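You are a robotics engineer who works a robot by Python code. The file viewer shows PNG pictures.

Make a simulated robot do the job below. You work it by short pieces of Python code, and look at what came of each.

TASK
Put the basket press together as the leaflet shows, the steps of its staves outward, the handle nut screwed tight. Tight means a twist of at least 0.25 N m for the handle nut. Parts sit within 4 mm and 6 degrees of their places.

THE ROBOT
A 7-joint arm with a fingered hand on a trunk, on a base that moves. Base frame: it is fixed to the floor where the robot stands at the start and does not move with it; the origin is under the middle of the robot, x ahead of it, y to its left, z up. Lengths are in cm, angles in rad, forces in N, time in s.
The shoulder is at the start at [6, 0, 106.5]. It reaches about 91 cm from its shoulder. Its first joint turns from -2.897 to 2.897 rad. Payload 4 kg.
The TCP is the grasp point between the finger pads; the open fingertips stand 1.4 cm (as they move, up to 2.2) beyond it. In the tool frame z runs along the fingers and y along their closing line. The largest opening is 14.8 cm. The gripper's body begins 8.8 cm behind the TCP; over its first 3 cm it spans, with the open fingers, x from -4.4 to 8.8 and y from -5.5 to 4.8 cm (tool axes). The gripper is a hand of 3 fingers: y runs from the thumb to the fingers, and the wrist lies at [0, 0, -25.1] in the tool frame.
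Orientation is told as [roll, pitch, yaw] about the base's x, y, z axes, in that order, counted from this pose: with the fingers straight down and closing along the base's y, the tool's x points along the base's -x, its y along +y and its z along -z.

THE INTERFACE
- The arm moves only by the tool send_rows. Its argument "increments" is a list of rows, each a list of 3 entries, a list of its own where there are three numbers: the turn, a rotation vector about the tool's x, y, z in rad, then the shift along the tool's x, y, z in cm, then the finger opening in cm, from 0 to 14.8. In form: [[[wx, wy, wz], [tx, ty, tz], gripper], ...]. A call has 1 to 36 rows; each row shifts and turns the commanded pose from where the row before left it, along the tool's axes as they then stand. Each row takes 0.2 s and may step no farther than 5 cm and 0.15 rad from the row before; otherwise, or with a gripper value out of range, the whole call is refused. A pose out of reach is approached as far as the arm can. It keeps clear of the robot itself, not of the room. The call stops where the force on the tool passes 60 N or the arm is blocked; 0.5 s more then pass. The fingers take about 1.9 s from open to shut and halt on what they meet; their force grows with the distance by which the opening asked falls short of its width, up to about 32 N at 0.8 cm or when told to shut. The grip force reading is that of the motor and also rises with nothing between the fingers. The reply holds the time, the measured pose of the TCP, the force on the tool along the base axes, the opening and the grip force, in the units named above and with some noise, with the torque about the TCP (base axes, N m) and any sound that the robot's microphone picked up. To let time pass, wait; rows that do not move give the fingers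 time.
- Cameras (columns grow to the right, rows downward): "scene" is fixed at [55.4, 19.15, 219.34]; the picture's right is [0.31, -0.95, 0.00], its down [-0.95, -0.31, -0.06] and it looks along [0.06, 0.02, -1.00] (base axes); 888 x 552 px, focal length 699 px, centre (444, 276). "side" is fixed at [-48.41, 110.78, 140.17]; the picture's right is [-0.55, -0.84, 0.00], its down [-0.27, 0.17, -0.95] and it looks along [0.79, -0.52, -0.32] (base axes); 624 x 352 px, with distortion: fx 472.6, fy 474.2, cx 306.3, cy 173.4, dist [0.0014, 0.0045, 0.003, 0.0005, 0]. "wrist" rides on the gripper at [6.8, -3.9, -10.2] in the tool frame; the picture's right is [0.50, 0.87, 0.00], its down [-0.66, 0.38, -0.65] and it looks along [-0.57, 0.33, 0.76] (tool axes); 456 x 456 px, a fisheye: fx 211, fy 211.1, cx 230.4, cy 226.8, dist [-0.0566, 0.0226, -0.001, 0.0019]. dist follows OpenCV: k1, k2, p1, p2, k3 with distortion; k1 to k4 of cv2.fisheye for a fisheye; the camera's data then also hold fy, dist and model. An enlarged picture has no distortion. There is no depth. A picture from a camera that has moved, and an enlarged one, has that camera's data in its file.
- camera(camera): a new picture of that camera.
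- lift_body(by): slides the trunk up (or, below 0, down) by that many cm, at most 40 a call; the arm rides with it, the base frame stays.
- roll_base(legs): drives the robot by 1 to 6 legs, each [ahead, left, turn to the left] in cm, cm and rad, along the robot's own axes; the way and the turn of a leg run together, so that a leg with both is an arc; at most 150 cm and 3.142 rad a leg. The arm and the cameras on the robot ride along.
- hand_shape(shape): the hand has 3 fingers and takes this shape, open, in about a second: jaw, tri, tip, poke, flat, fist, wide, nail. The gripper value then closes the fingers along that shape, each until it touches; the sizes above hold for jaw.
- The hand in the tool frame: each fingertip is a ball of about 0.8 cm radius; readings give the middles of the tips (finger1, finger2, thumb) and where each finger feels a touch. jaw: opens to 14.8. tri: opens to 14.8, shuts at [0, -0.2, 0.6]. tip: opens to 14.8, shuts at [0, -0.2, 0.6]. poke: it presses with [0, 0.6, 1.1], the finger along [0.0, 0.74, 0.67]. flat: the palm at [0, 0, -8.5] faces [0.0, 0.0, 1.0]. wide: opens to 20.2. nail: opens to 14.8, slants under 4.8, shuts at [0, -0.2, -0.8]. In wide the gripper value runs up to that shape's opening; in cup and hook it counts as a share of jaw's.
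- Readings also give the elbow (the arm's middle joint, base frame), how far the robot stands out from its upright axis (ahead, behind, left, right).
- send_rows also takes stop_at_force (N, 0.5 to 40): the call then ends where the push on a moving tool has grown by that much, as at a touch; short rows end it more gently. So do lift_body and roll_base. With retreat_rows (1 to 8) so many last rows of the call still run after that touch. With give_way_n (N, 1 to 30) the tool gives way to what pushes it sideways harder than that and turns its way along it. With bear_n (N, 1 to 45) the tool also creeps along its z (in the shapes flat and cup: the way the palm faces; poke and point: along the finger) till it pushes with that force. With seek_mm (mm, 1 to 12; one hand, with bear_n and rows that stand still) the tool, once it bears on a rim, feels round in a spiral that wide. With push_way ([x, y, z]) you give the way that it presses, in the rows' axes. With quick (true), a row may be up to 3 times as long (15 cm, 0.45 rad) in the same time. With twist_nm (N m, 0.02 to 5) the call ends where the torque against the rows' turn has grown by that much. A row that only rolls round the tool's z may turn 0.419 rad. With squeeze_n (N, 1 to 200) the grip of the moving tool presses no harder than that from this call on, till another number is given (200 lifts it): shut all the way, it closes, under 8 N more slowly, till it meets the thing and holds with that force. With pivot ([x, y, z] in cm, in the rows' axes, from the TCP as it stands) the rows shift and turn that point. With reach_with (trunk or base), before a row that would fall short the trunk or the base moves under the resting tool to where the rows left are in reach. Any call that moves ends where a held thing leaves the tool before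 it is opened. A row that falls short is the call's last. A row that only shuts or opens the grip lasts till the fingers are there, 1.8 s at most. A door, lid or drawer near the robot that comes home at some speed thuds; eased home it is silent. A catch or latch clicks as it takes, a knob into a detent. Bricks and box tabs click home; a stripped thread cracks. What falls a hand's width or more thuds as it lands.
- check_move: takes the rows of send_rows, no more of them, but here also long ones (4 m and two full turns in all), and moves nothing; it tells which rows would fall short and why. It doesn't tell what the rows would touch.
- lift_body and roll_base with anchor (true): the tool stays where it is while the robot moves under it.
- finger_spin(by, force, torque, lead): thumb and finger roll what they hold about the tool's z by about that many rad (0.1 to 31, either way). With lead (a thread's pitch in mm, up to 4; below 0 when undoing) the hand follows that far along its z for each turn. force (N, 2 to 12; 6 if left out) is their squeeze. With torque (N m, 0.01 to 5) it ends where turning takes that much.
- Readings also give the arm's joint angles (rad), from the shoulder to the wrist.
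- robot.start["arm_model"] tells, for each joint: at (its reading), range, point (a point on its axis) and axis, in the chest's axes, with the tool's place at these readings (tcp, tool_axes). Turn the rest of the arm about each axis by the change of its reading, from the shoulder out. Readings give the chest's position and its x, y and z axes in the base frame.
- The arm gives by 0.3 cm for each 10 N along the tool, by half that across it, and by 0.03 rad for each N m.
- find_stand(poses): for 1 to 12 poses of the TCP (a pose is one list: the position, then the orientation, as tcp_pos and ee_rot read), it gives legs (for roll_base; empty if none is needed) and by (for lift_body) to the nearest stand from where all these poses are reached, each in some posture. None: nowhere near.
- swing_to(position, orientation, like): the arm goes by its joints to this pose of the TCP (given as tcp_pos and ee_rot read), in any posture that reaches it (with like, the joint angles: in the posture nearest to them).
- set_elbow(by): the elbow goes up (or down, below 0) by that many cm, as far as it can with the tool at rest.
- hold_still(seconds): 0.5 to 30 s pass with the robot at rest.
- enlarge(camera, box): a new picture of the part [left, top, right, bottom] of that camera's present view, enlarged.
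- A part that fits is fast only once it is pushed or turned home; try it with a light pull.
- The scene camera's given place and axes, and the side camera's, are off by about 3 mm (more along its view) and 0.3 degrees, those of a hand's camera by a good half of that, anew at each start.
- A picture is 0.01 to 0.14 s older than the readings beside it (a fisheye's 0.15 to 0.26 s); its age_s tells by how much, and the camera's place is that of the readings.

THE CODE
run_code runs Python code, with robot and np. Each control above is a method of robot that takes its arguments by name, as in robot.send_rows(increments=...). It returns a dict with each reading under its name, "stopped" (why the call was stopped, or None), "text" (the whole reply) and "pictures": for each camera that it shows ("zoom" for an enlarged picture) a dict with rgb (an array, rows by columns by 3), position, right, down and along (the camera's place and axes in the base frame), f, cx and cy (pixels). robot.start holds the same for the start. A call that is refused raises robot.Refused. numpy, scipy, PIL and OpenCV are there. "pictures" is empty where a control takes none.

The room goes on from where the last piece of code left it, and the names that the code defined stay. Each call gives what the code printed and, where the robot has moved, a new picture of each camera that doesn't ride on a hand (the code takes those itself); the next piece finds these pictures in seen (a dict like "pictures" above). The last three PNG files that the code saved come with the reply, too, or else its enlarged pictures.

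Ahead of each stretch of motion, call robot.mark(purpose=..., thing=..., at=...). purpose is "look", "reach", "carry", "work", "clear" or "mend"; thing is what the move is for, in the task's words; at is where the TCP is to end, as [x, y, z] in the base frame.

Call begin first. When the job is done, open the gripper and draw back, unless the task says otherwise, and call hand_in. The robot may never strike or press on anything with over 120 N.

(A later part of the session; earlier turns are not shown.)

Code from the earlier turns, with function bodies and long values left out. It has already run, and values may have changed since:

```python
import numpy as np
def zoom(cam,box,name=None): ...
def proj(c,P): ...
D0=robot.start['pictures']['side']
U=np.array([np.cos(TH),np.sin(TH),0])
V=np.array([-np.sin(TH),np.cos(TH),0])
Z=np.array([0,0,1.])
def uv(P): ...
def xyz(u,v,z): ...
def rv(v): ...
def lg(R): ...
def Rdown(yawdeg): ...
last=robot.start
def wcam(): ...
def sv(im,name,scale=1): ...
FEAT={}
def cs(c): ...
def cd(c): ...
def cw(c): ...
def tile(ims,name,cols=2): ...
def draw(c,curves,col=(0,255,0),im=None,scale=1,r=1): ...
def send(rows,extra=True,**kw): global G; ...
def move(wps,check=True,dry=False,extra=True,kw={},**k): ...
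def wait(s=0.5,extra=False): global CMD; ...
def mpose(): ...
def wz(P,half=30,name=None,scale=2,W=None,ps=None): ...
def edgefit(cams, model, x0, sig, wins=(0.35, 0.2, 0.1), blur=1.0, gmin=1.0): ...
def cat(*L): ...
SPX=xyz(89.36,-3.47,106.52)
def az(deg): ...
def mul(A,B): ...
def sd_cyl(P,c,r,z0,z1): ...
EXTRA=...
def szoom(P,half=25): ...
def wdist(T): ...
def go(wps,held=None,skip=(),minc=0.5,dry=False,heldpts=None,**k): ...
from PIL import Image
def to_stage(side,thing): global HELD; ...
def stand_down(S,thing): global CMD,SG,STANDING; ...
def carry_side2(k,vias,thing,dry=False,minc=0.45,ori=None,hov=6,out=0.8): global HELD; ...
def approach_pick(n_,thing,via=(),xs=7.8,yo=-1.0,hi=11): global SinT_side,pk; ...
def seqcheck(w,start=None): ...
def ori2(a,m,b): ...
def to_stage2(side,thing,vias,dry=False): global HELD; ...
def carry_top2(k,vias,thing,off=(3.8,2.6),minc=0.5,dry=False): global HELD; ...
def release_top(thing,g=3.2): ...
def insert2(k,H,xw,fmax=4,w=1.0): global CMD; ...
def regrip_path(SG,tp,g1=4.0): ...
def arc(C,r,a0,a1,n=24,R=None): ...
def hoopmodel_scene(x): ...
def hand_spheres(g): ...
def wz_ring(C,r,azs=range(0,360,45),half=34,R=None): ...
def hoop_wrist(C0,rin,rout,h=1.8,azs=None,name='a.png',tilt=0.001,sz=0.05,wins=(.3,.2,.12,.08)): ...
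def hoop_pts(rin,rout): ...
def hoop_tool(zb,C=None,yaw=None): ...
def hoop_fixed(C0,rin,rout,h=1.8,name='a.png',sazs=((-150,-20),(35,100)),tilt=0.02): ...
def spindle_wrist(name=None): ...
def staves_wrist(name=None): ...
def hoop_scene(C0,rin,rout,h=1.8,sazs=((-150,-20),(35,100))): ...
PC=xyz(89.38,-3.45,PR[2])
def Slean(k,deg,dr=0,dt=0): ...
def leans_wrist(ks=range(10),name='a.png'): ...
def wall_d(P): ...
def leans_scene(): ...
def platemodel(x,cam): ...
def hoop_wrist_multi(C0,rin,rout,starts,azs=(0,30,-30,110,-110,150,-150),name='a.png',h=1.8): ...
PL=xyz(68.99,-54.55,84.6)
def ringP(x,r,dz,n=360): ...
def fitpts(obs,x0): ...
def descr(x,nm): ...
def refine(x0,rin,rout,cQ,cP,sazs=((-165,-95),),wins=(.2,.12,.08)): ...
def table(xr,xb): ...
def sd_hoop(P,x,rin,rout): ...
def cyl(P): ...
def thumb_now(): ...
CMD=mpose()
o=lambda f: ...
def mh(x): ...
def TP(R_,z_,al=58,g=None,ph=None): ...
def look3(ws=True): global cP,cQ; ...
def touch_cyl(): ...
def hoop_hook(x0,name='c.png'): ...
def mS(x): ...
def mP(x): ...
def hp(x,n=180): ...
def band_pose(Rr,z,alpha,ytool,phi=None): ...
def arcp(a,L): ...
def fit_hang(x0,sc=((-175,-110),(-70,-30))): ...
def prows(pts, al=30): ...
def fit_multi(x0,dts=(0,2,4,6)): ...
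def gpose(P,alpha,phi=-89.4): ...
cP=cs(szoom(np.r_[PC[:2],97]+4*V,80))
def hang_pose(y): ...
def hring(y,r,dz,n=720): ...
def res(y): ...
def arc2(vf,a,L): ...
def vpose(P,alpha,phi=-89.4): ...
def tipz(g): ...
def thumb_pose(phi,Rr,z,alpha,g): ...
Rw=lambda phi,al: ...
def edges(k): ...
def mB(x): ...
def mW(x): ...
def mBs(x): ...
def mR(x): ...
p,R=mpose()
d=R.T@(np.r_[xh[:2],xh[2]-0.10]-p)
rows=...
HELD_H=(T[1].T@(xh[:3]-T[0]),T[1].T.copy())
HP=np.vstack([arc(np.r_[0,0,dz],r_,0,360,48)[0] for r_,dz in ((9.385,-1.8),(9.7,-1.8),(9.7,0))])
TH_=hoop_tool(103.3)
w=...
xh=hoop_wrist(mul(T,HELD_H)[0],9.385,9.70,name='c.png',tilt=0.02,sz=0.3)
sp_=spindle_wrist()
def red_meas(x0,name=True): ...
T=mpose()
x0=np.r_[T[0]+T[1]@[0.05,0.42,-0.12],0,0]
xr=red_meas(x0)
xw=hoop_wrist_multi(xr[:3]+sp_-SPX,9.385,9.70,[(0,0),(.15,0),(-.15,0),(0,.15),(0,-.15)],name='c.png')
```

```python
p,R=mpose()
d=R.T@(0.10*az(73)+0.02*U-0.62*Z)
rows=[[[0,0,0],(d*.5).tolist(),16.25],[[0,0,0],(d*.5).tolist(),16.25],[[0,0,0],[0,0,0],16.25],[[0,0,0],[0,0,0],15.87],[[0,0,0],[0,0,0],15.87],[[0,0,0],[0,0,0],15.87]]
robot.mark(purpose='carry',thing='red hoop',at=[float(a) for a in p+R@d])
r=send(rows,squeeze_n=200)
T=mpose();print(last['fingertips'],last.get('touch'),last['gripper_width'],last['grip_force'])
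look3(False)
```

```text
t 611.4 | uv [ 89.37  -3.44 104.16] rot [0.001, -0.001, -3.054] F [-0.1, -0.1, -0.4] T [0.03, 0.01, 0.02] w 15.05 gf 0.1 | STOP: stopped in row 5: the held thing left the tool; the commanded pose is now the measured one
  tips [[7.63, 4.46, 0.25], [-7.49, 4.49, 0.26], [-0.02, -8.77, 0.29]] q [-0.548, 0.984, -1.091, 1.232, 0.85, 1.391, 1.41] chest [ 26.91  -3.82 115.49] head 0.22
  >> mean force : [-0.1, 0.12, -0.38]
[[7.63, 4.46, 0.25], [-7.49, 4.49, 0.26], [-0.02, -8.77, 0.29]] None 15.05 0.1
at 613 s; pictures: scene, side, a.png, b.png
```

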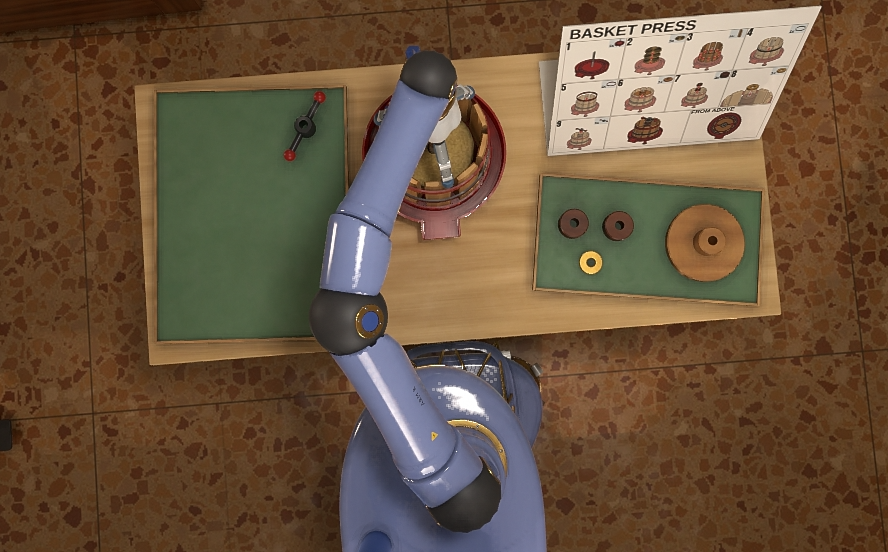

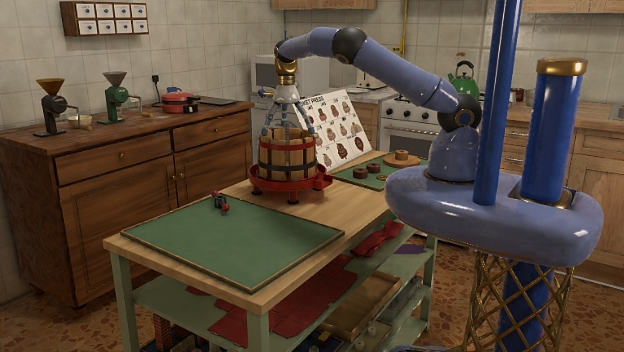

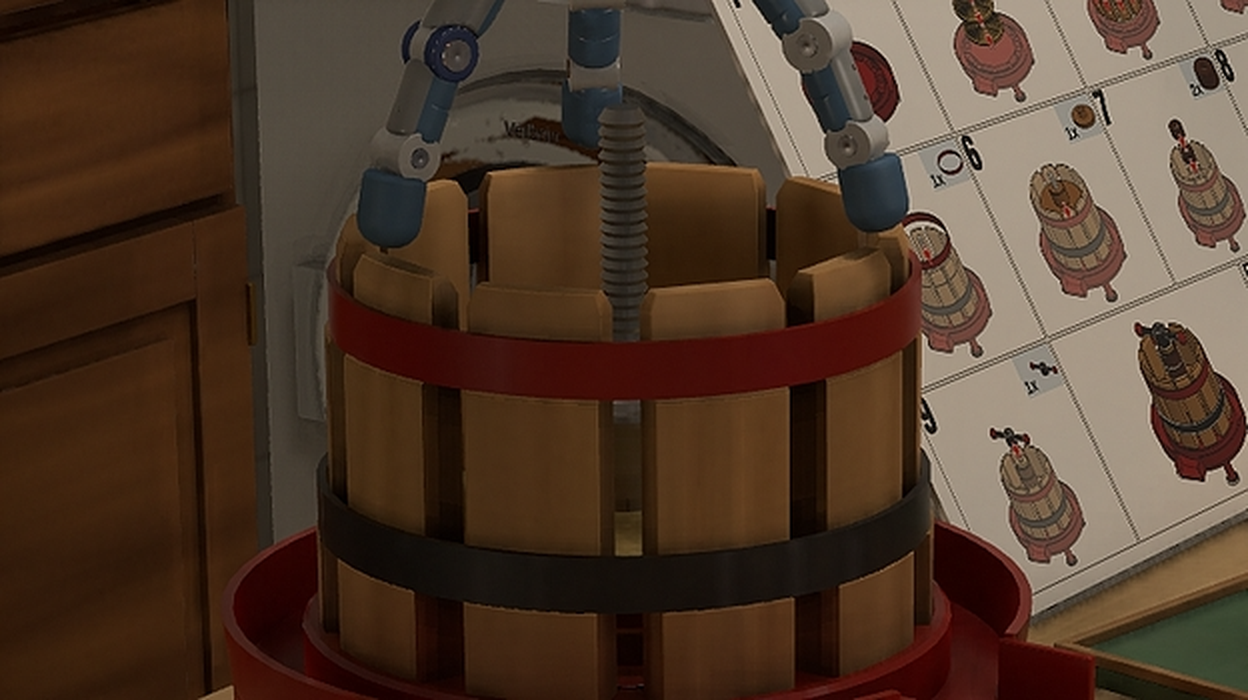

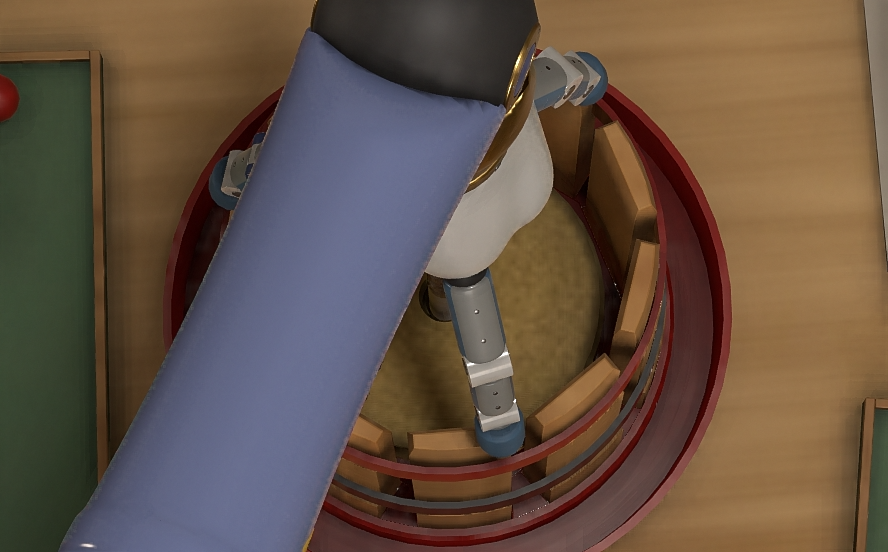

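```python
x=np.r_[PC[:2],101.27,0,0]
q=proj(cd(D0),np.r_[PC[:2],97])[0];c2=cd(zoom('side',[q[0]-44,q[1]-25,q[0]+44,q[1]+25]))
def ms(r):
    def m(x):
        R=rv(np.r_[x[3:5],0]);C=x[:3];B=C-1.8*R[:,2];return cat(arc(B,r,50,205,70,R),arc(C,r,50,205,70,R))
    return m
def mp(r0,r1): return lambda x:cat(arc(x[:3],r0,-200,-85,50,rv(np.r_[x[3:5],0])),arc(x[:3],r1,-200,-85,50,rv(np.r_[x[3:5],0])))
def hoops_now(c2,cP):
    out=[]
    for nm,zt,r0,r1 in (('red',101.27,9.385,9.7),('black',94.37,9.84,10.15)):
        x=np.r_[PC[:2],zt,0,0];xs,e,n=edgefit([c2],ms(r1),x,[.1,.1,.2,.01,.01],wins=(.2,.12,.08));descr(xs,nm+' side ')
        xp,e1,n=edgefit([cP],mp(r0,r1),x,[.3,.3,.001,1e-4,1e-4],wins=(.14,.1,.07));descr(xp,nm+' scene');out.append(xs)
    return out
xr,xb=hoops_now(c2,cP)
Image.fromarray(draw(c2,[ms(9.7)(xr)[0],ms(10.15)(xb)[0]])).resize((1248,700)).save('a.png')
xr=np.r_[PC[:2],101.27,0,0];xb=np.r_[PC[:2],94.37,0,0];EXTRA['hoopR']=lambda P:sd_hoop(P,xr,9.385,9.70)
W=wcam();sv(W['rgb'],'c.png',2)
print(uv(PL),{k:uv(v) for k,v in FEAT.items() if k in('b1','b2','w','nut','ball1','ball2')})
c3=cs(szoom(xyz(70,-44,84),85));sv(c3['rgb'],'b.png',1.5)
```

```text
red side  bottom centre offset [-0.03  0.01] z 99.38 tilt 0.4 low side az -71.6
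red scene bottom centre offset [-0.03 -0.  ] z 99.47 tilt 0.0 low side az -87.3
black side  bottom centre offset [-0.02  0.03] z 92.54 tilt 0.7 low side az -37.2
black scene bottom centre offset [0.08 0.  ] z 92.57 tilt 0.0 low side az 110.6
[ 68.99 -54.55  84.6 ] {'b1': array([ 74.58, -29.26,  85.69]), 'b2': array([ 73.43, -37.87,  85.7 ]), 'ball1': array([103.09,  18.02,  84.89]), 'ball2': array([92.08, 24.63, 84.91]), 'nut': array([97.6 , 21.31, 86.06]), 'w': array([ 66.84, -32.22,  83.61])}
at 617 s; pictures: a.png, c.png, b.png
```

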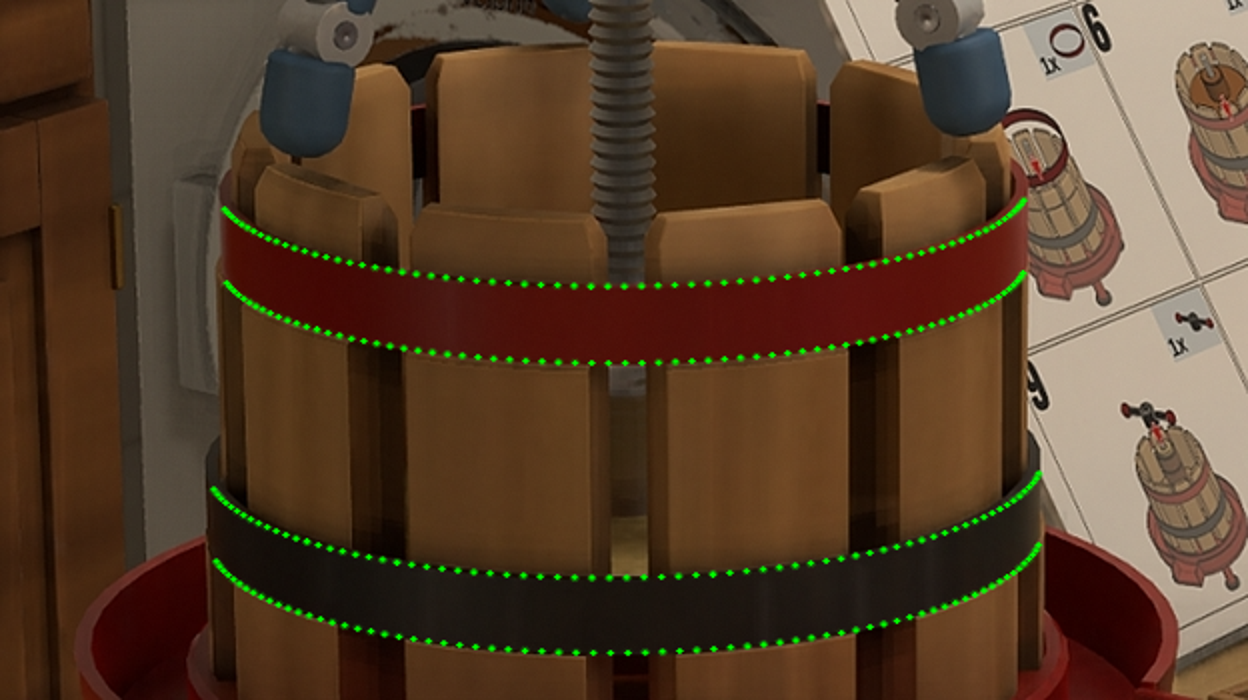

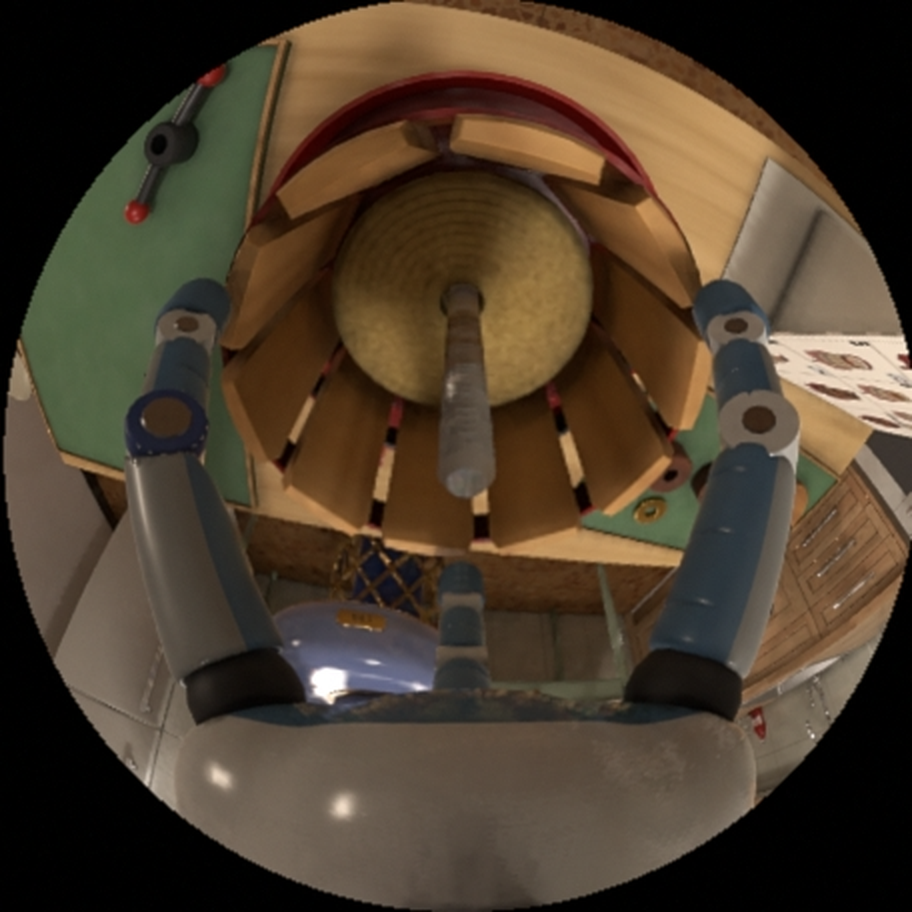

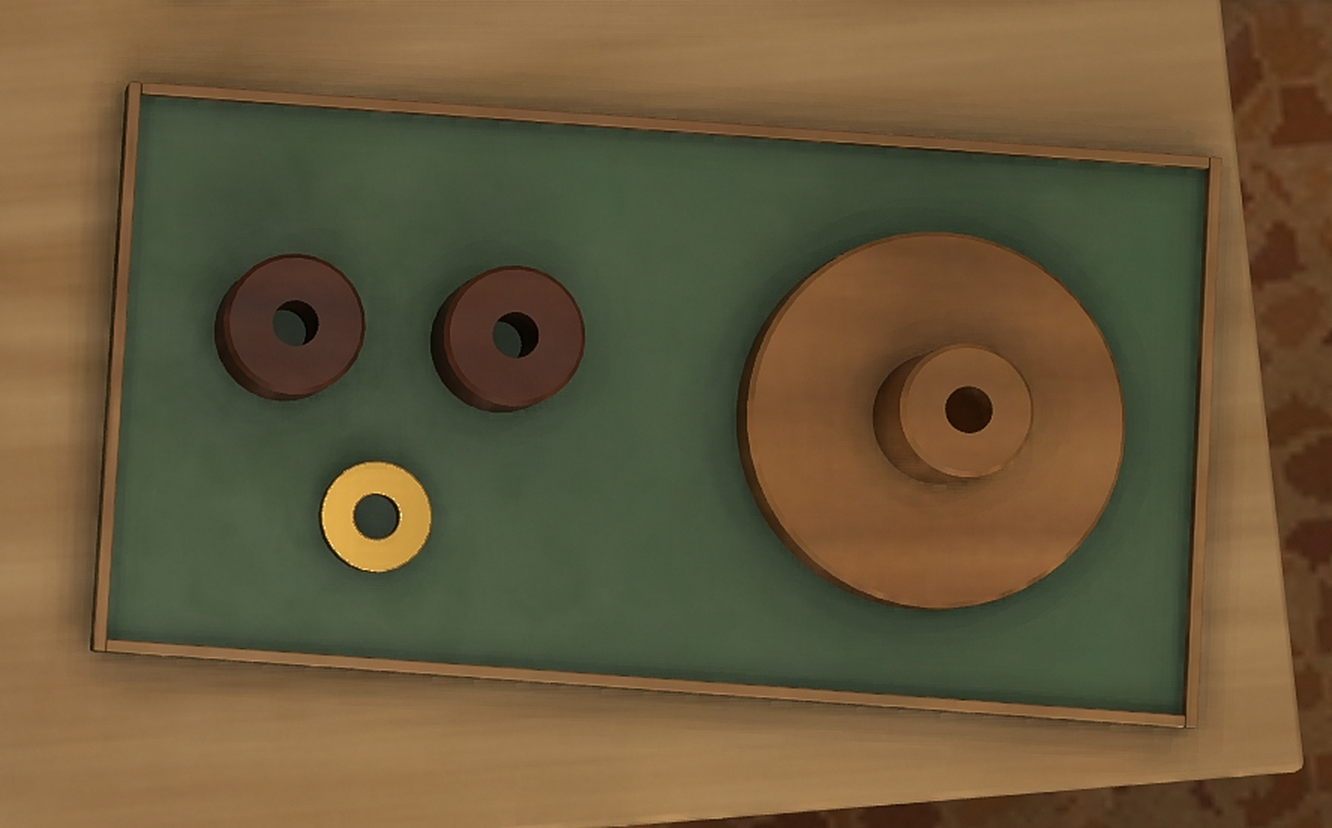

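```python
z=zoom('scene',[548,70,768,160]);sv(z['rgb'],'a.png',2)
z=zoom('side',[305,118,372,170]);sv(z['rgb'],'b.png',2)
cpl=cs(szoom(PL,48));
x0=np.r_[PL[:2],84.6,7.5,0.15,87.8,2.6,0.92]
m=lambda x:platemodel(x,cpl['position'])
x,e,n=edgefit([cpl],m,x0,[.5,.5,.001,.2,.05,.3,.2,.1],wins=(.2,.12,.08));print(uv(x[:3]),x[3:],e);XPL=x
Image.fromarray(draw(cpl,[m(x)[0]])).save('c.png')
print(robot.start['arm_model'])
```

```text
[ 68.94 -54.46  84.6 ] [ 7.49  0.   87.81  2.58  0.91] 0.009
{'at': [-0.6744, -0.11694, -0.88872, 1.72857, -0.09128, 1.4872, -1.7743], 'range': [[-2.86234, 2.86234], [-1.46608, 2.05949], [-2.56563, 2.56563], [0.03491, 2.56563], [-2.86234, 2.86234], [-2.00713, 2.00713], [-3.00197, 3.00197]], 'point': [[6.0, 0.0, -16.17], [6.0, 0.0, 0.02], [5.08, -0.74, 10.05], [6.49, -3.24, 33.72], [16.82, -5.71, 36.48], [38.28, -10.14, 34.64], [38.28, -10.14, 27.64]], 'axis': [[0.0, 0.0, -1.0], [-0.6244, 0.7811, 0.0], [-0.0911, -0.0729, 0.9932], [0.2086, 0.9738, 0.0906], [0.976, -0.2013, -0.0835], [0.202, 0.9794, -0.0001], [-0.0001, -0.0001, -1.0]], 'slides': [False, False, False, False, False, False, False], 'tcp': [38.28, -10.15, 9.57], 'tool_axes': [[-1.0, 0.0, 0.0001], [0.0, 1.0, -0.0001], [-0.0001, -0.0001, -1.0]]}
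at 621 s; pictures: a.png, b.png, c.png
```

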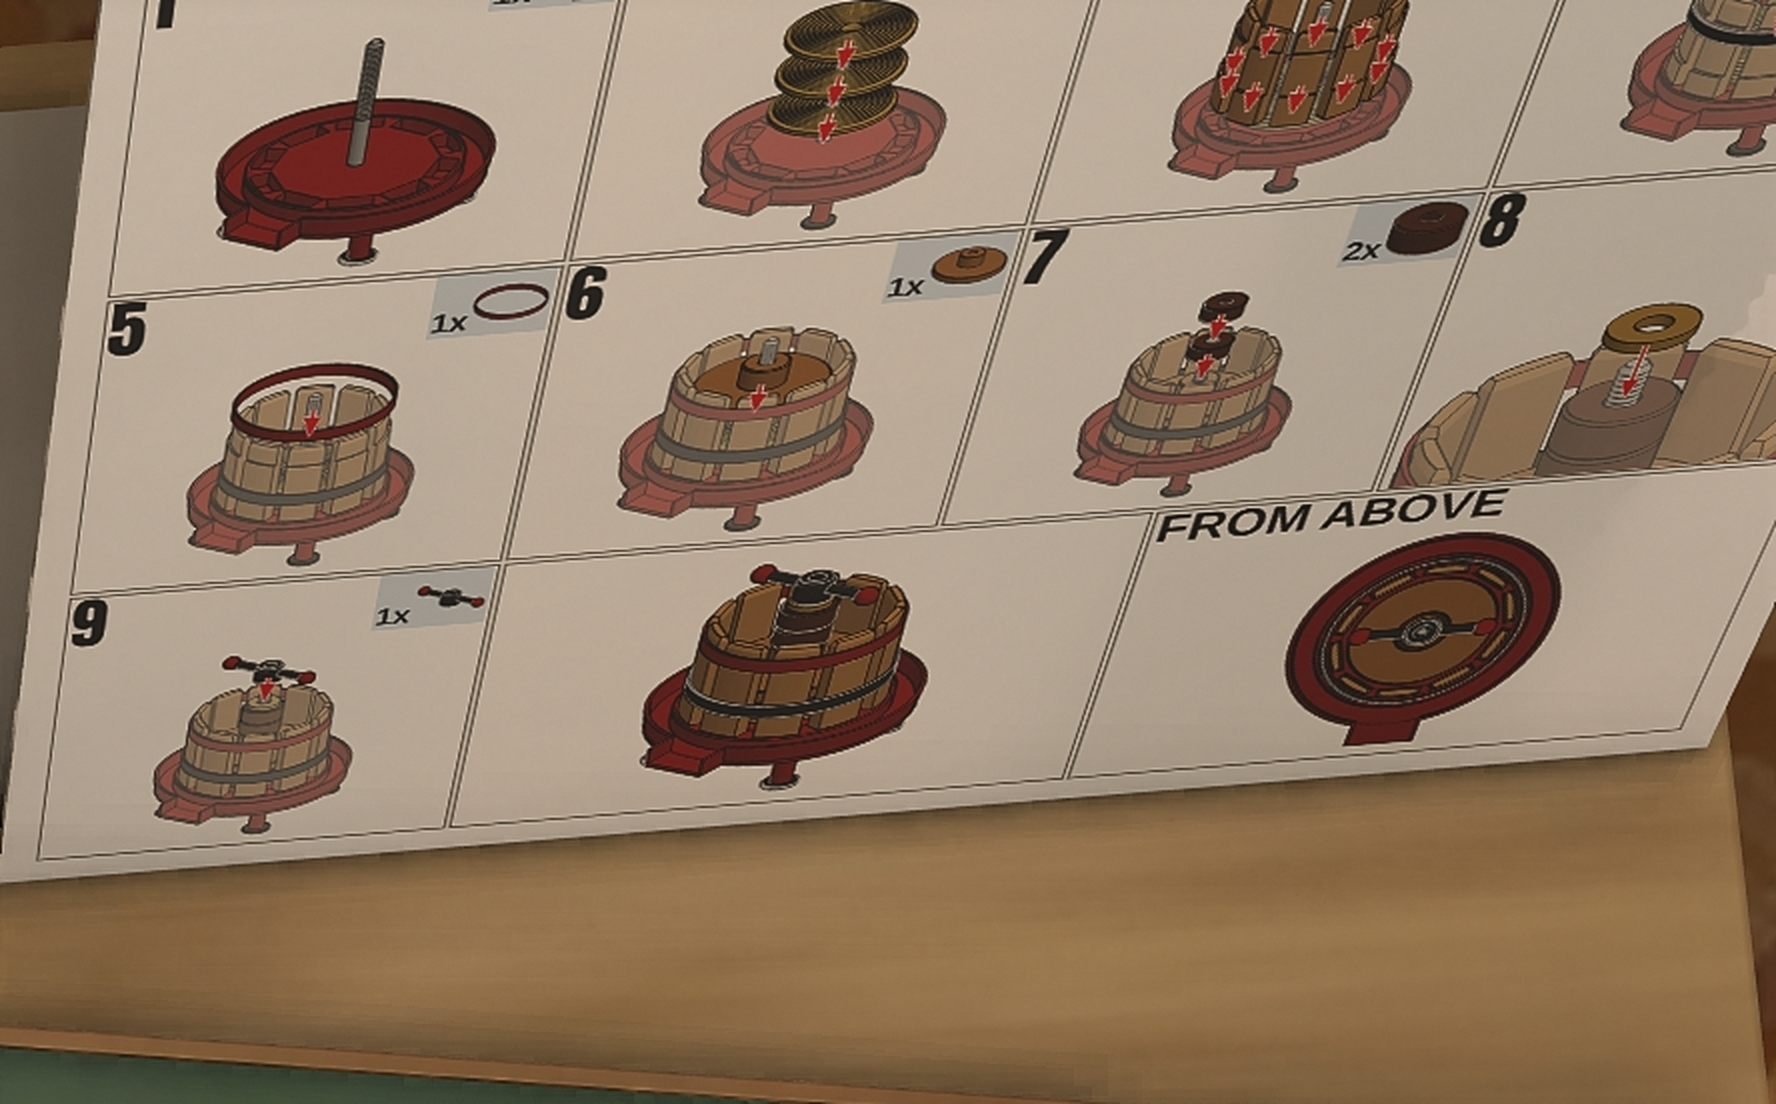

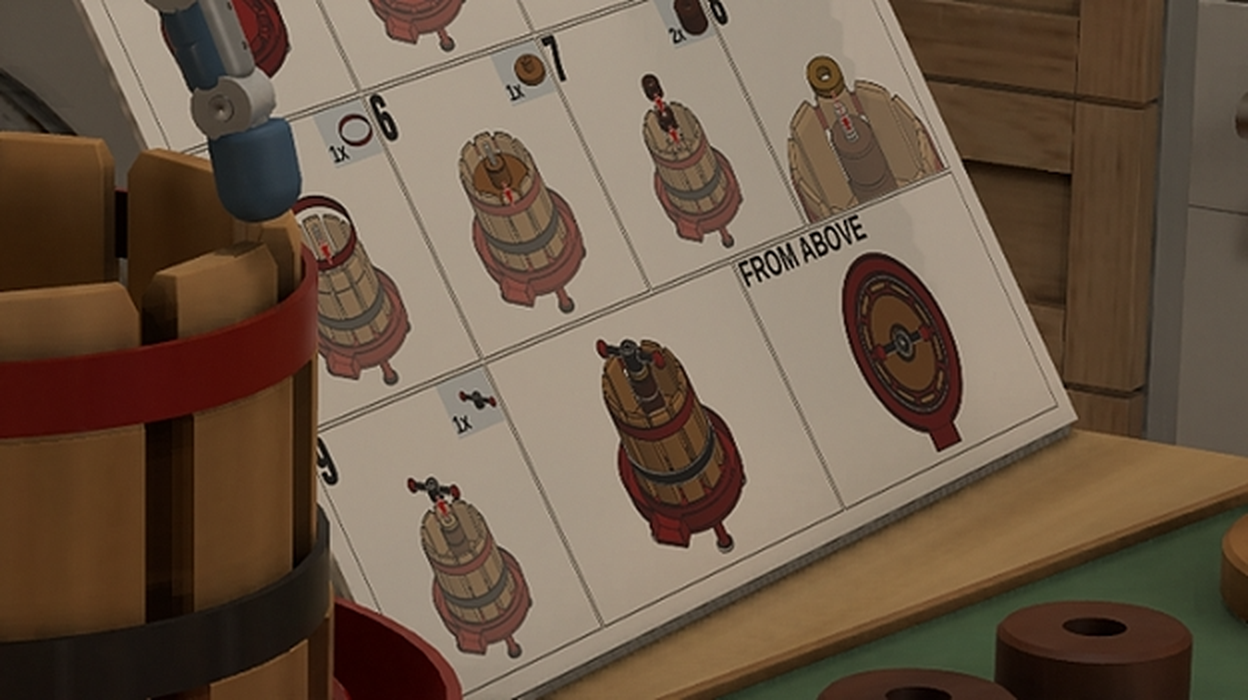

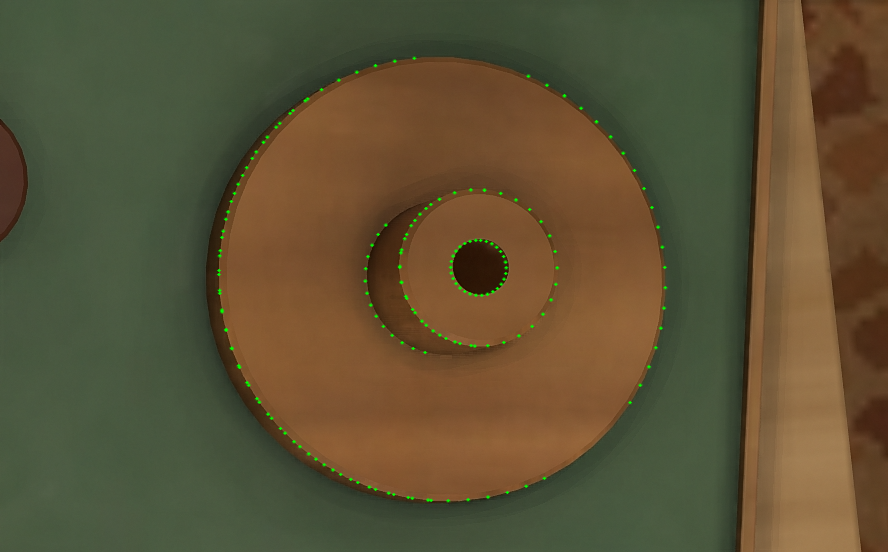

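```python
PL=XPL[:3].copy()
EXTRA['plate']=lambda P:np.minimum(sd_cyl(P,PL,7.5,82.87,84.6),sd_cyl(P,PL,2.6,84,87.8));EXTRA.pop('hub',None)
p,R=mpose();RP=Rdown(140);Pp=np.r_[PL[:2],87.15]
w=[(p+5.2*Z,R,14.5,0.4),(xyz(80,-24,108),Rdown(152),11,0.45),(Pp+9*Z,RP,8.2,0.45),(Pp,RP,8.2)]
print([wdist(a[:2]) for a in w])
robot.mark(purpose='reach',thing='wooden plate',at=[float(a) for a in Pp])
P=go(w,speed=1.0,end_ease=3,dry=True)
r=go(w,speed=1.0,end_ease=3,minc=0.3)
wait(0.5)
ps=mpose();z1=cw(wz(np.r_[PL[:2],86.5],60,ps=ps));z2=cw(wz(np.r_[PL[:2],84.6]+7.5*az(140+210),50,ps=ps))
def mhub(x):
    cam=z1['position'];H=x[:3];d=uv(cam-H);a=np.degrees(np.arctan2(d[1],d[0]));C=np.r_[x[:2],x[3]]
    return cat(arc(H,0.91,0,350,30),arc(H-0.15*Z,2.6,a-50,a+50,14),arc(H,2.45,a+100,a+260,20),arc(C,2.6,a-45,a+45,14),arc(C-0.15*Z,7.5,a-40,a+40,20))
x,e,n=edgefit([z1,z2],mhub,np.r_[PL[:2],87.7,84.5],[.5,.5,.4,.4],wins=(.35,.25,.15,.08));print(uv(x[:3]),x[3],e,n)
tile([draw(z_,[mhub(x)[0]]) for z_ in (z1,z2)],'c.png',2);xp=x
print('hub in tool',ps[1].T@(x[:3]-ps[0]))
```

```text
[59.67, 54.18, 62.44, 62.26]
18 rows; near: {'hand-st1': (0.88, 0.01), 'hand-st2': (1.43, 0.01), 'hand-st4': (1.38, 0.01), 'hand-st5': (0.89, 0.01), 'hand-st8': (0.88, 0.01), 'hand-spindle': (1.1, 0.21), 'hand-plate': (1.2, 1.0)}
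ok 18 rows
18 rows; near: {'hand-st1': (0.88, 0.01), 'hand-st2': (1.43, 0.01), 'hand-st4': (1.38, 0.01), 'hand-st5': (0.89, 0.01), 'hand-st8': (0.88, 0.01), 'hand-spindle': (1.1, 0.21), 'hand-plate': (1.2, 1.0)}
t 627.9 | uv [ 68.94 -54.39  86.81] rot [-0.001, 0.002, 2.836] F [0.0, -0.5, -0.5] T [0.02, 0.0, 0.01] w 8.19 gf 0.2 
  tips [[4.35, 2.48, 0.6], [-4.18, 2.43, 0.65], [0.04, -4.89, 0.62]] q [0.585, 1.349, -0.955, 0.944, 1.005, 1.237, 0.913] chest [ 27.01  -3.74 115.3 ] head 0.22
   at [ 68.95 -54.36  86.84] meas-cmd [ 0.01  0.1  -0.31] [-0. -2.  0.] mrad
t 628.4 | uv [ 68.95 -54.39  86.83] rot [-0.001, 0.004, 2.836] F [0.1, -0.1, -0.8] T [-0.01, 0.03, -0.01] w 8.19 gf 0.1 
  >> mean force : [0.48, 0.17, 0.41]
[ 69.04 -54.59  87.79] 84.60659335566928 0.007 96
hub in tool [ 0.21  0.12 -0.93]
at 628 s; pictures: scene, side, c.png
```

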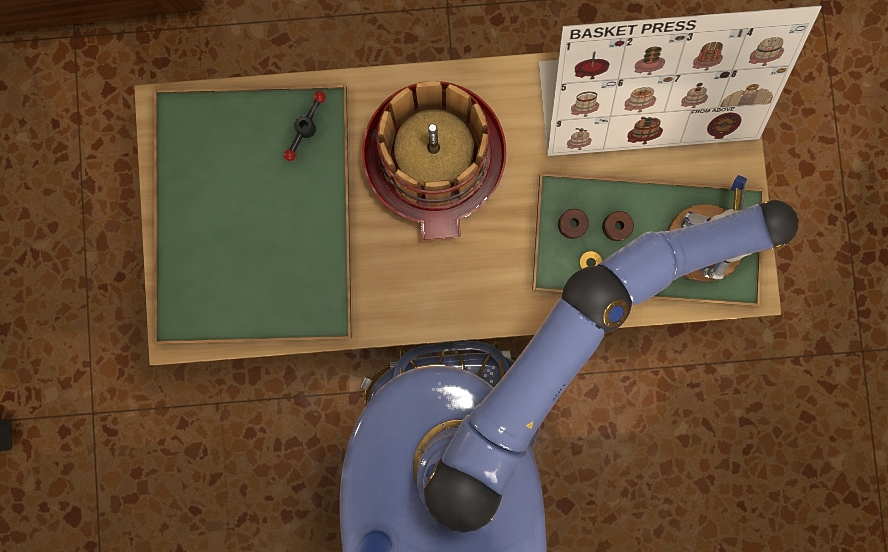

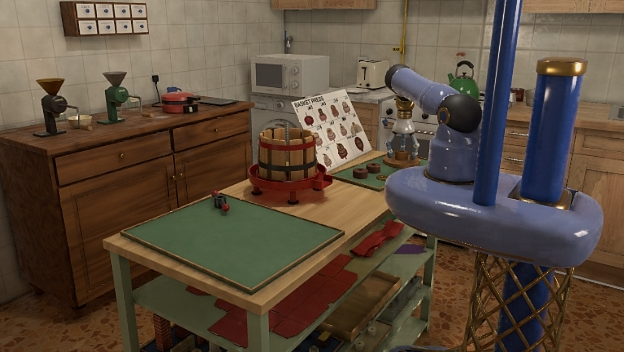

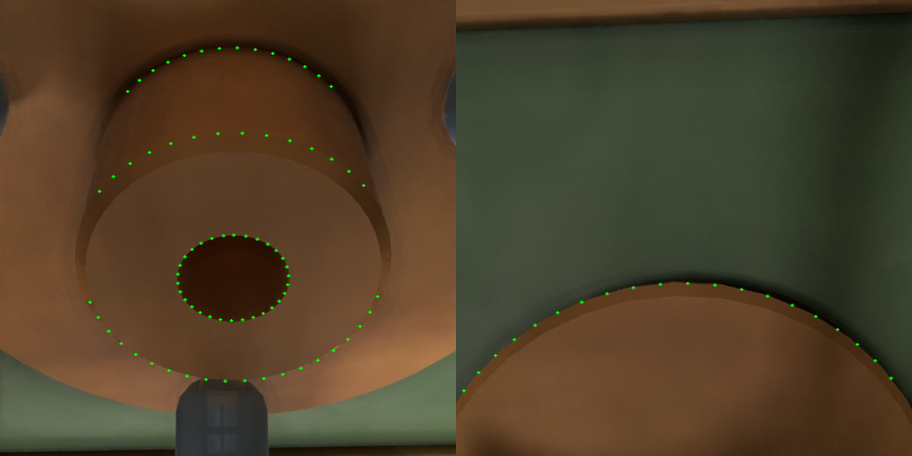

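```python
p,R=mpose();d=R.T@(xyz(69.0,-54.52,87.3)-p);print(d)
rows=[[[0,0,0],(d*.6).tolist(),7.0],[[0,0,0],(d*.4).tolist(),5.9],[[0,0,0],[0,0,0],5.3],[[0,0,0],[0,0,0],0.0]]
r=send(rows,squeeze_n=10);wait(0.5)
print(last['fingertips'],last.get('touch'),last['gripper_width'],last['grip_force'])
def hub_in_tool(x0,name='c.png'):
    global z1
    ps=mpose();H0=ps[0]+ps[1]@x0
    z1=cw(wz(H0-1.2*Z,60,ps=ps));cam=z1['position'];d=uv(cam-H0);a=np.degrees(np.arctan2(d[1],d[0]))
    Zs=[z1]+[cw(wz(H0-3.2*Z+7.5*az(a+t),50,ps=ps)) for t in (0,155,-155)]
    def m(x):
        R=rv(np.r_[x[3:5],0]);H=x[:3];n=R[:,2];C=H-3.19*n
        return cat(arc(H,0.91,0,350,30,R),arc(H-0.15*n,2.6,a-50,a+50,14,R),arc(H,2.45,a+100,a+260,20,R),arc(C,2.6,a-35,a+35,14,R),arc(C-0.15*n,7.5,a-40,a+40,20,R),arc(C,7.35,a+135,a+165,10,R),arc(C,7.35,a-165,a-135,10,R))
    x,e,n=edgefit(Zs,m,np.r_[H0,0,0],[.5,.5,.4,.03,.03],wins=(.35,.25,.15,.08))
    tile([draw(z_,[m(x)[0]]) for z_ in Zs],name,4)
    Rl=ps[1].T@rv(np.r_[x[3:5],0]);pl=ps[1].T@(x[:3]-ps[0]);print('hub top in tool',pl,'axis in tool',Rl[:,2].round(3),e,n,'world',uv(x[:3]))
    return (pl,Rl)
HP_=hub_in_tool(np.array([0.1,0.05,-0.5]))
```

```text
[ 0.13  0.09 -0.45]
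t 630.4 | uv [ 68.9  -54.73  87.44] rot [-0.001, 0.004, 2.836] F [0.0, 0.0, 0.5] T [0.02, 0.0, -0.02] w 4.87 gf 10.0 
  tips [[2.55, 1.65, 0.64], [-2.74, 1.59, 0.63], [0.03, -3.28, 0.63]] q [0.593, 1.346, -0.958, 0.927, 1.0, 1.25, 0.92] chest [ 27.02  -3.75 115.3 ] head 0.22
  >> mean force : [-0.05, 0.11, 0.26]
  >> touch : [[2.19, 1.12, 0.59], [-2.41, 1.29, 0.62], [-0.13, -2.77, 0.6]]
   at [ 68.92 -54.73  87.45] meas-cmd [-0.06 -0.17  0.01] [-2. -2. -0.] mrad
t 630.9 | uv [ 68.9  -54.73  87.42] rot [-0.001, 0.002, 2.834] F [0.2, 0.5, -0.3] T [0.05, 0.0, -0.04] w 4.79 gf 10.3 
  >> mean force : [0.41, 0.14, -0.1]
  >> touch : [[2.16, 1.15, 0.48], [-2.42, 1.2, 0.59], [-0.09, -2.86, 0.61]]
[[2.62, 1.43, 0.48], [-2.74, 1.59, 0.63], [0.03, -3.28, 0.63]] [[2.16, 1.15, 0.48], [-2.42, 1.2, 0.59], [-0.09, -2.86, 0.61]] 4.79 10.3
hub top in tool [ 0.   -0.09 -0.36] axis in tool [-0.  0. -1.] 0.008 219 world [ 68.98 -54.66  87.8 ]
at 631 s; pictures: scene, side, c.png
```

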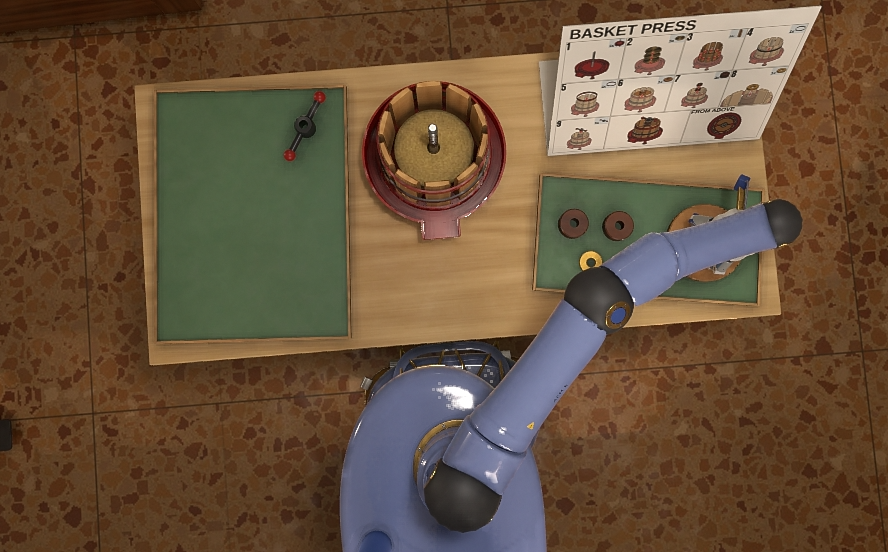

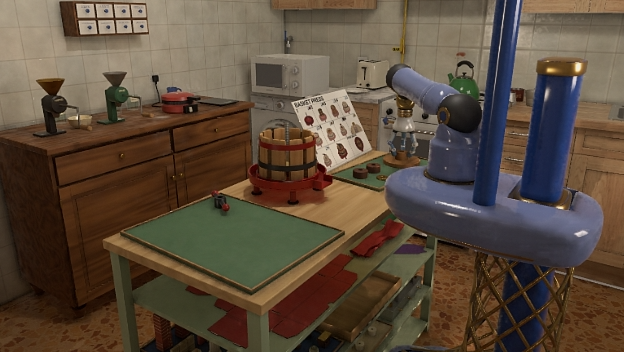

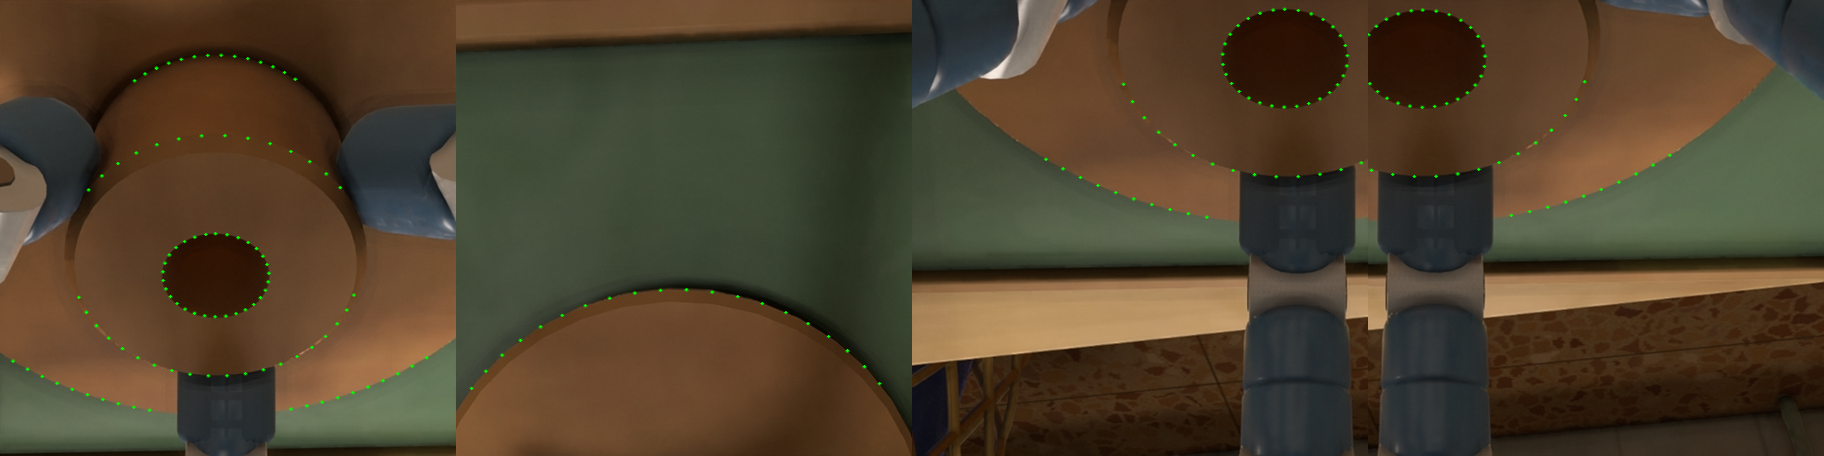

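```python
EXTRA.pop('plate',None)
p,R=CMD
robot.mark(purpose='carry',thing='wooden plate',at=[float(PC[0]),float(PC[1]),111.6])
r=move([(p+3*Z,R,0.0)],speed=0.4);wait(0.5)
print(last['fingertips'],last.get('touch'),last['gripper_width'],last['grip_force'])
HP_=hub_in_tool(HP_[0])
```

```text
t 632.2 | uv [ 68.81 -54.66  90.4 ] rot [0.001, 0.004, 2.836] F [0.4, 1.0, -3.3] T [-0.01, -0.02, 0.01] w 4.8 gf 10.5 
  tips [[2.62, 1.43, 0.48], [-2.74, 1.59, 0.63], [0.03, -3.28, 0.63]] q [0.593, 1.299, -0.969, 0.925, 0.974, 1.292, 0.927] chest [ 27.03  -3.76 115.3 ] head 0.22
  >> touch : [[2.2, 1.14, 0.49], [-2.29, 1.22, 0.53], [-0.04, -2.75, 0.64]]
   at [ 68.88 -54.72  90.4 ] meas-cmd [-0.07 -0.08 -0.04] [-1.  0.  1.] mrad
t 632.7 | uv [ 68.81 -54.66  90.38] rot [-0.001, 0.004, 2.836] F [0.2, 0.0, -2.6] T [0.02, 0.0, 0.01] w 4.8 gf 10.2 
  >> mean force : [-0.22, 0.26, -2.97]
  >> touch : [[2.24, 1.1, 0.51], [-2.21, 1.2, 0.65], [-0.1, -2.81, 0.62]]
[[2.62, 1.43, 0.48], [-2.74, 1.59, 0.63], [0.03, -3.28, 0.63]] [[2.24, 1.1, 0.51], [-2.21, 1.2, 0.65], [-0.1, -2.81, 0.62]] 4.8 10.2
hub top in tool [ 0.01 -0.12 -0.34] axis in tool [-0.01 -0.01 -1.  ] 0.008 221 world [ 68.96 -54.63  90.73]
at 633 s; pictures: scene, side, c.png
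```

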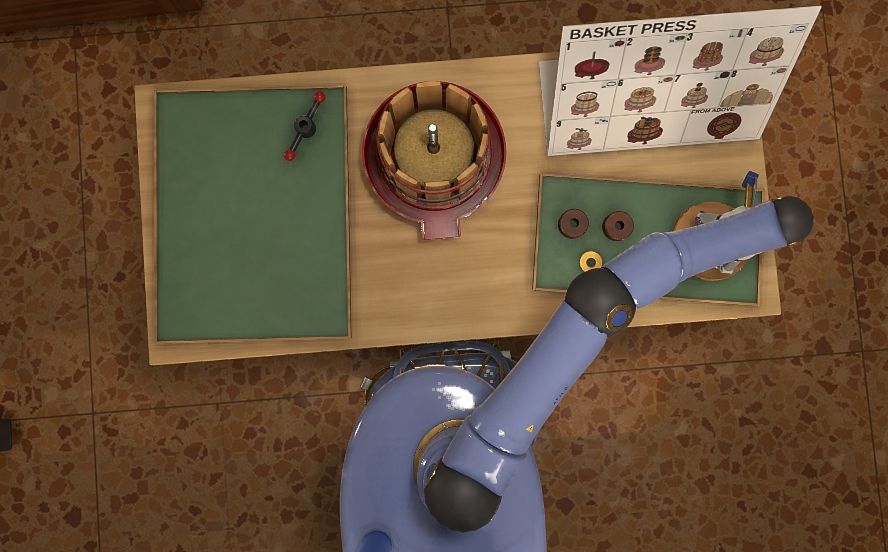

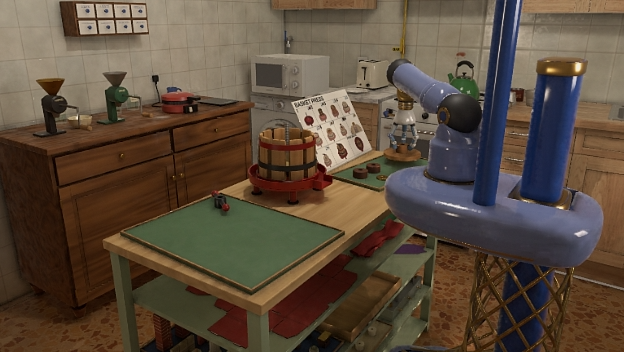

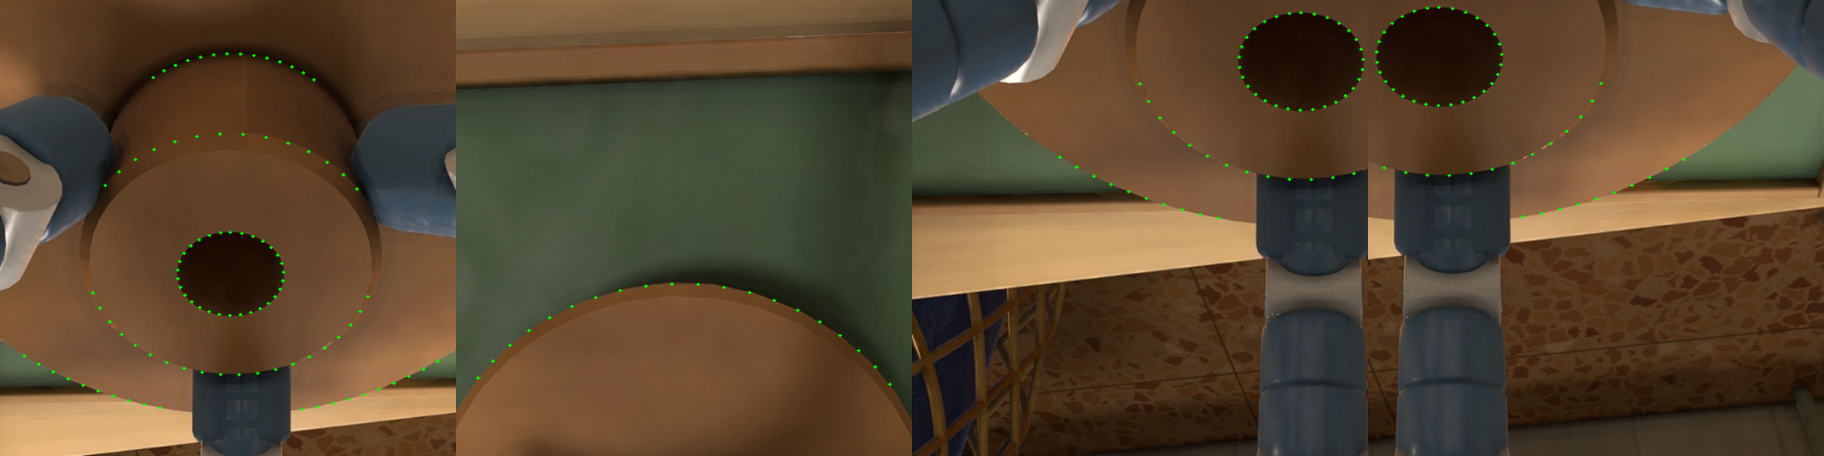

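```python
def held_tool(H,top,yaw=None,C=None):
    # tool pose that puts the held part's top centre at height top over C, its axis upright
    C=SPX if C is None else C
    R=Rdown(yaw) if yaw is not None else CMD[1]
    n=R@H[1][:,2];R=rv(np.cross(n,Z))@R
    return (np.r_[C[:2],top]-R@H[0],R)
PP=np.vstack([arc(np.r_[0,0,dz],r_,0,360,36)[0] for r_,dz in ((7.5,-4.93),(7.5,-3.2),(5,-4.93),(2.5,-4.93),(0.95,-4.93))])
TPl=held_tool(HP_,107.15+4.93,140)
w=[(xyz(69.5,-51,98),TPl[1],0.0,0.45),(xyz(77,-29,110.5),TPl[1],0.0,0.45),(TPl[0]+1.6*Z-3*V-1.2*U,TPl[1],0.0,0.45),(TPl[0],TPl[1],0.0)]
G=4.8
w_=[(a[0],a[1],4.8)+tuple(a[3:]) for a in w];P=go(w_,held=HP_,heldpts=PP,speed=0.8,end_ease=3,dry=True);G=0.0
r=move(w,speed=0.8,end_ease=3);wait(0.5)
print(last['fingertips'],last.get('touch'),last['gripper_width'],last['grip_force'])
HP_=hub_in_tool(HP_[0])
T=mpose();Hw=mul(T,HP_)
def plate_meas(Hw):
    C0=Hw[0]-3.19*Hw[1][:,2];x0=np.r_[C0,lg(rv(np.cross(Z,Hw[1][:,2])))[:2]]
    q=proj(cd(D0),C0-1*Z)[0];c2=cd(zoom('side',[q[0]-34,q[1]-19,q[0]+34,q[1]+19]));c1=cs(szoom(C0,56))
    def m2(x):
        R=rv(np.r_[x[3:5],0]);C=x[:3];n=R[:,2];L=[arc(C-(1.73-.15)*n,7.5,50,203,40,R),arc(C,7.35,-30,30,16,R),arc(C,7.35,-135,-85,16,R)]
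        for s in (1,-1):
            p=C+7.5*az(126.5+s*87);L.append((np.array([p-t*n for t in np.linspace(.3,1.4,12)]),np.tile(n,(12,1))))
        return cat(*L)
    def m1(x):
        R=rv(np.r_[x[3:5],0]);return cat(arc(x[:3]-0.15*R[:,2],7.5,-175,-80,40,R),arc(x[:3],7.35,-175,-80,40,R))
    x1,e1,n=edgefit([c1],m1,x0,[.5,.5,.001,1e-4,1e-4],wins=(.3,.16,.1,.06));x2,e2,n=edgefit([c2],m2,x0,[.3,.3,.3,.02,.02],wins=(.35,.25,.15,.08))
    print('wrist',uv(x0[:3]-SPX),'scene',uv(x1[:3]-SPX),e1,'side',uv(x2[:3]-SPX),np.degrees(uv(np.r_[x2[3:],0]))[:2].round(2),e2)
    Image.fromarray(draw(c2,[m2(x2)[0]])).resize((1248,700)).save('a.png');Image.fromarray(draw(c1,[m1(x1)[0]])).save('b.png');return x1,x2
x1,x2=plate_meas(Hw)
```

```text
20 rows; near: {'held-spindle': (0.72, 1.0)}
ok 20 rows
t 636.9 | uv [ 89.41  -3.61 111.85] rot [0.0, -0.008, 2.834] F [-0.5, 0.0, -3.0] T [0.0, 0.02, -0.03] w 4.88 gf 9.8 
  tips [[2.44, 1.53, 0.49], [-2.75, 1.44, 0.59], [0.03, -3.28, 0.63]] q [-0.524, 0.949, -1.203, 1.077, 0.866, 1.595, 1.834] chest [ 27.1   -3.86 115.61] head 0.22
  >> touch : [[2.18, 1.09, 0.43], [-2.12, 1.21, 0.6], [-0.05, -2.77, 0.54]]
   at [ 89.41  -3.55 111.9 ] meas-cmd [0.08 0.   0.16] [-2.  5. -1.] mrad
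t 637.4 | uv [ 89.43  -3.63 111.84] rot [-0.002, -0.008, 2.834] F [0.2, -0.2, -1.6] T [0.0, -0.01, 0.02] w 4.88 gf 10.5 
  >> mean force : [0.54, -0.11, -2.53]
  >> touch : [[2.11, 1.09, 0.49], [-2.2, 1.23, 0.62], [-0.1, -2.84, 0.62]]
[[2.44, 1.53, 0.49], [-2.75, 1.44, 0.59], [0.03, -3.28, 0.63]] [[2.11, 1.09, 0.49], [-2.2, 1.23, 0.62], [-0.1, -2.84, 0.62]] 4.88 10.5
hub top in tool [ 0.01 -0.16 -0.33] axis in tool [-0.  0. -1.] 0.008 222 world [ 89.54  -3.45 112.22]
wrist [0.13 0.03 2.63] scene [-0.04  0.03  2.63] 0.016 side [0.14 0.06 2.62] [-0.19 -0.19] 0.004
at 637 s; pictures: scene, side, c.png, a.png, b.png
```

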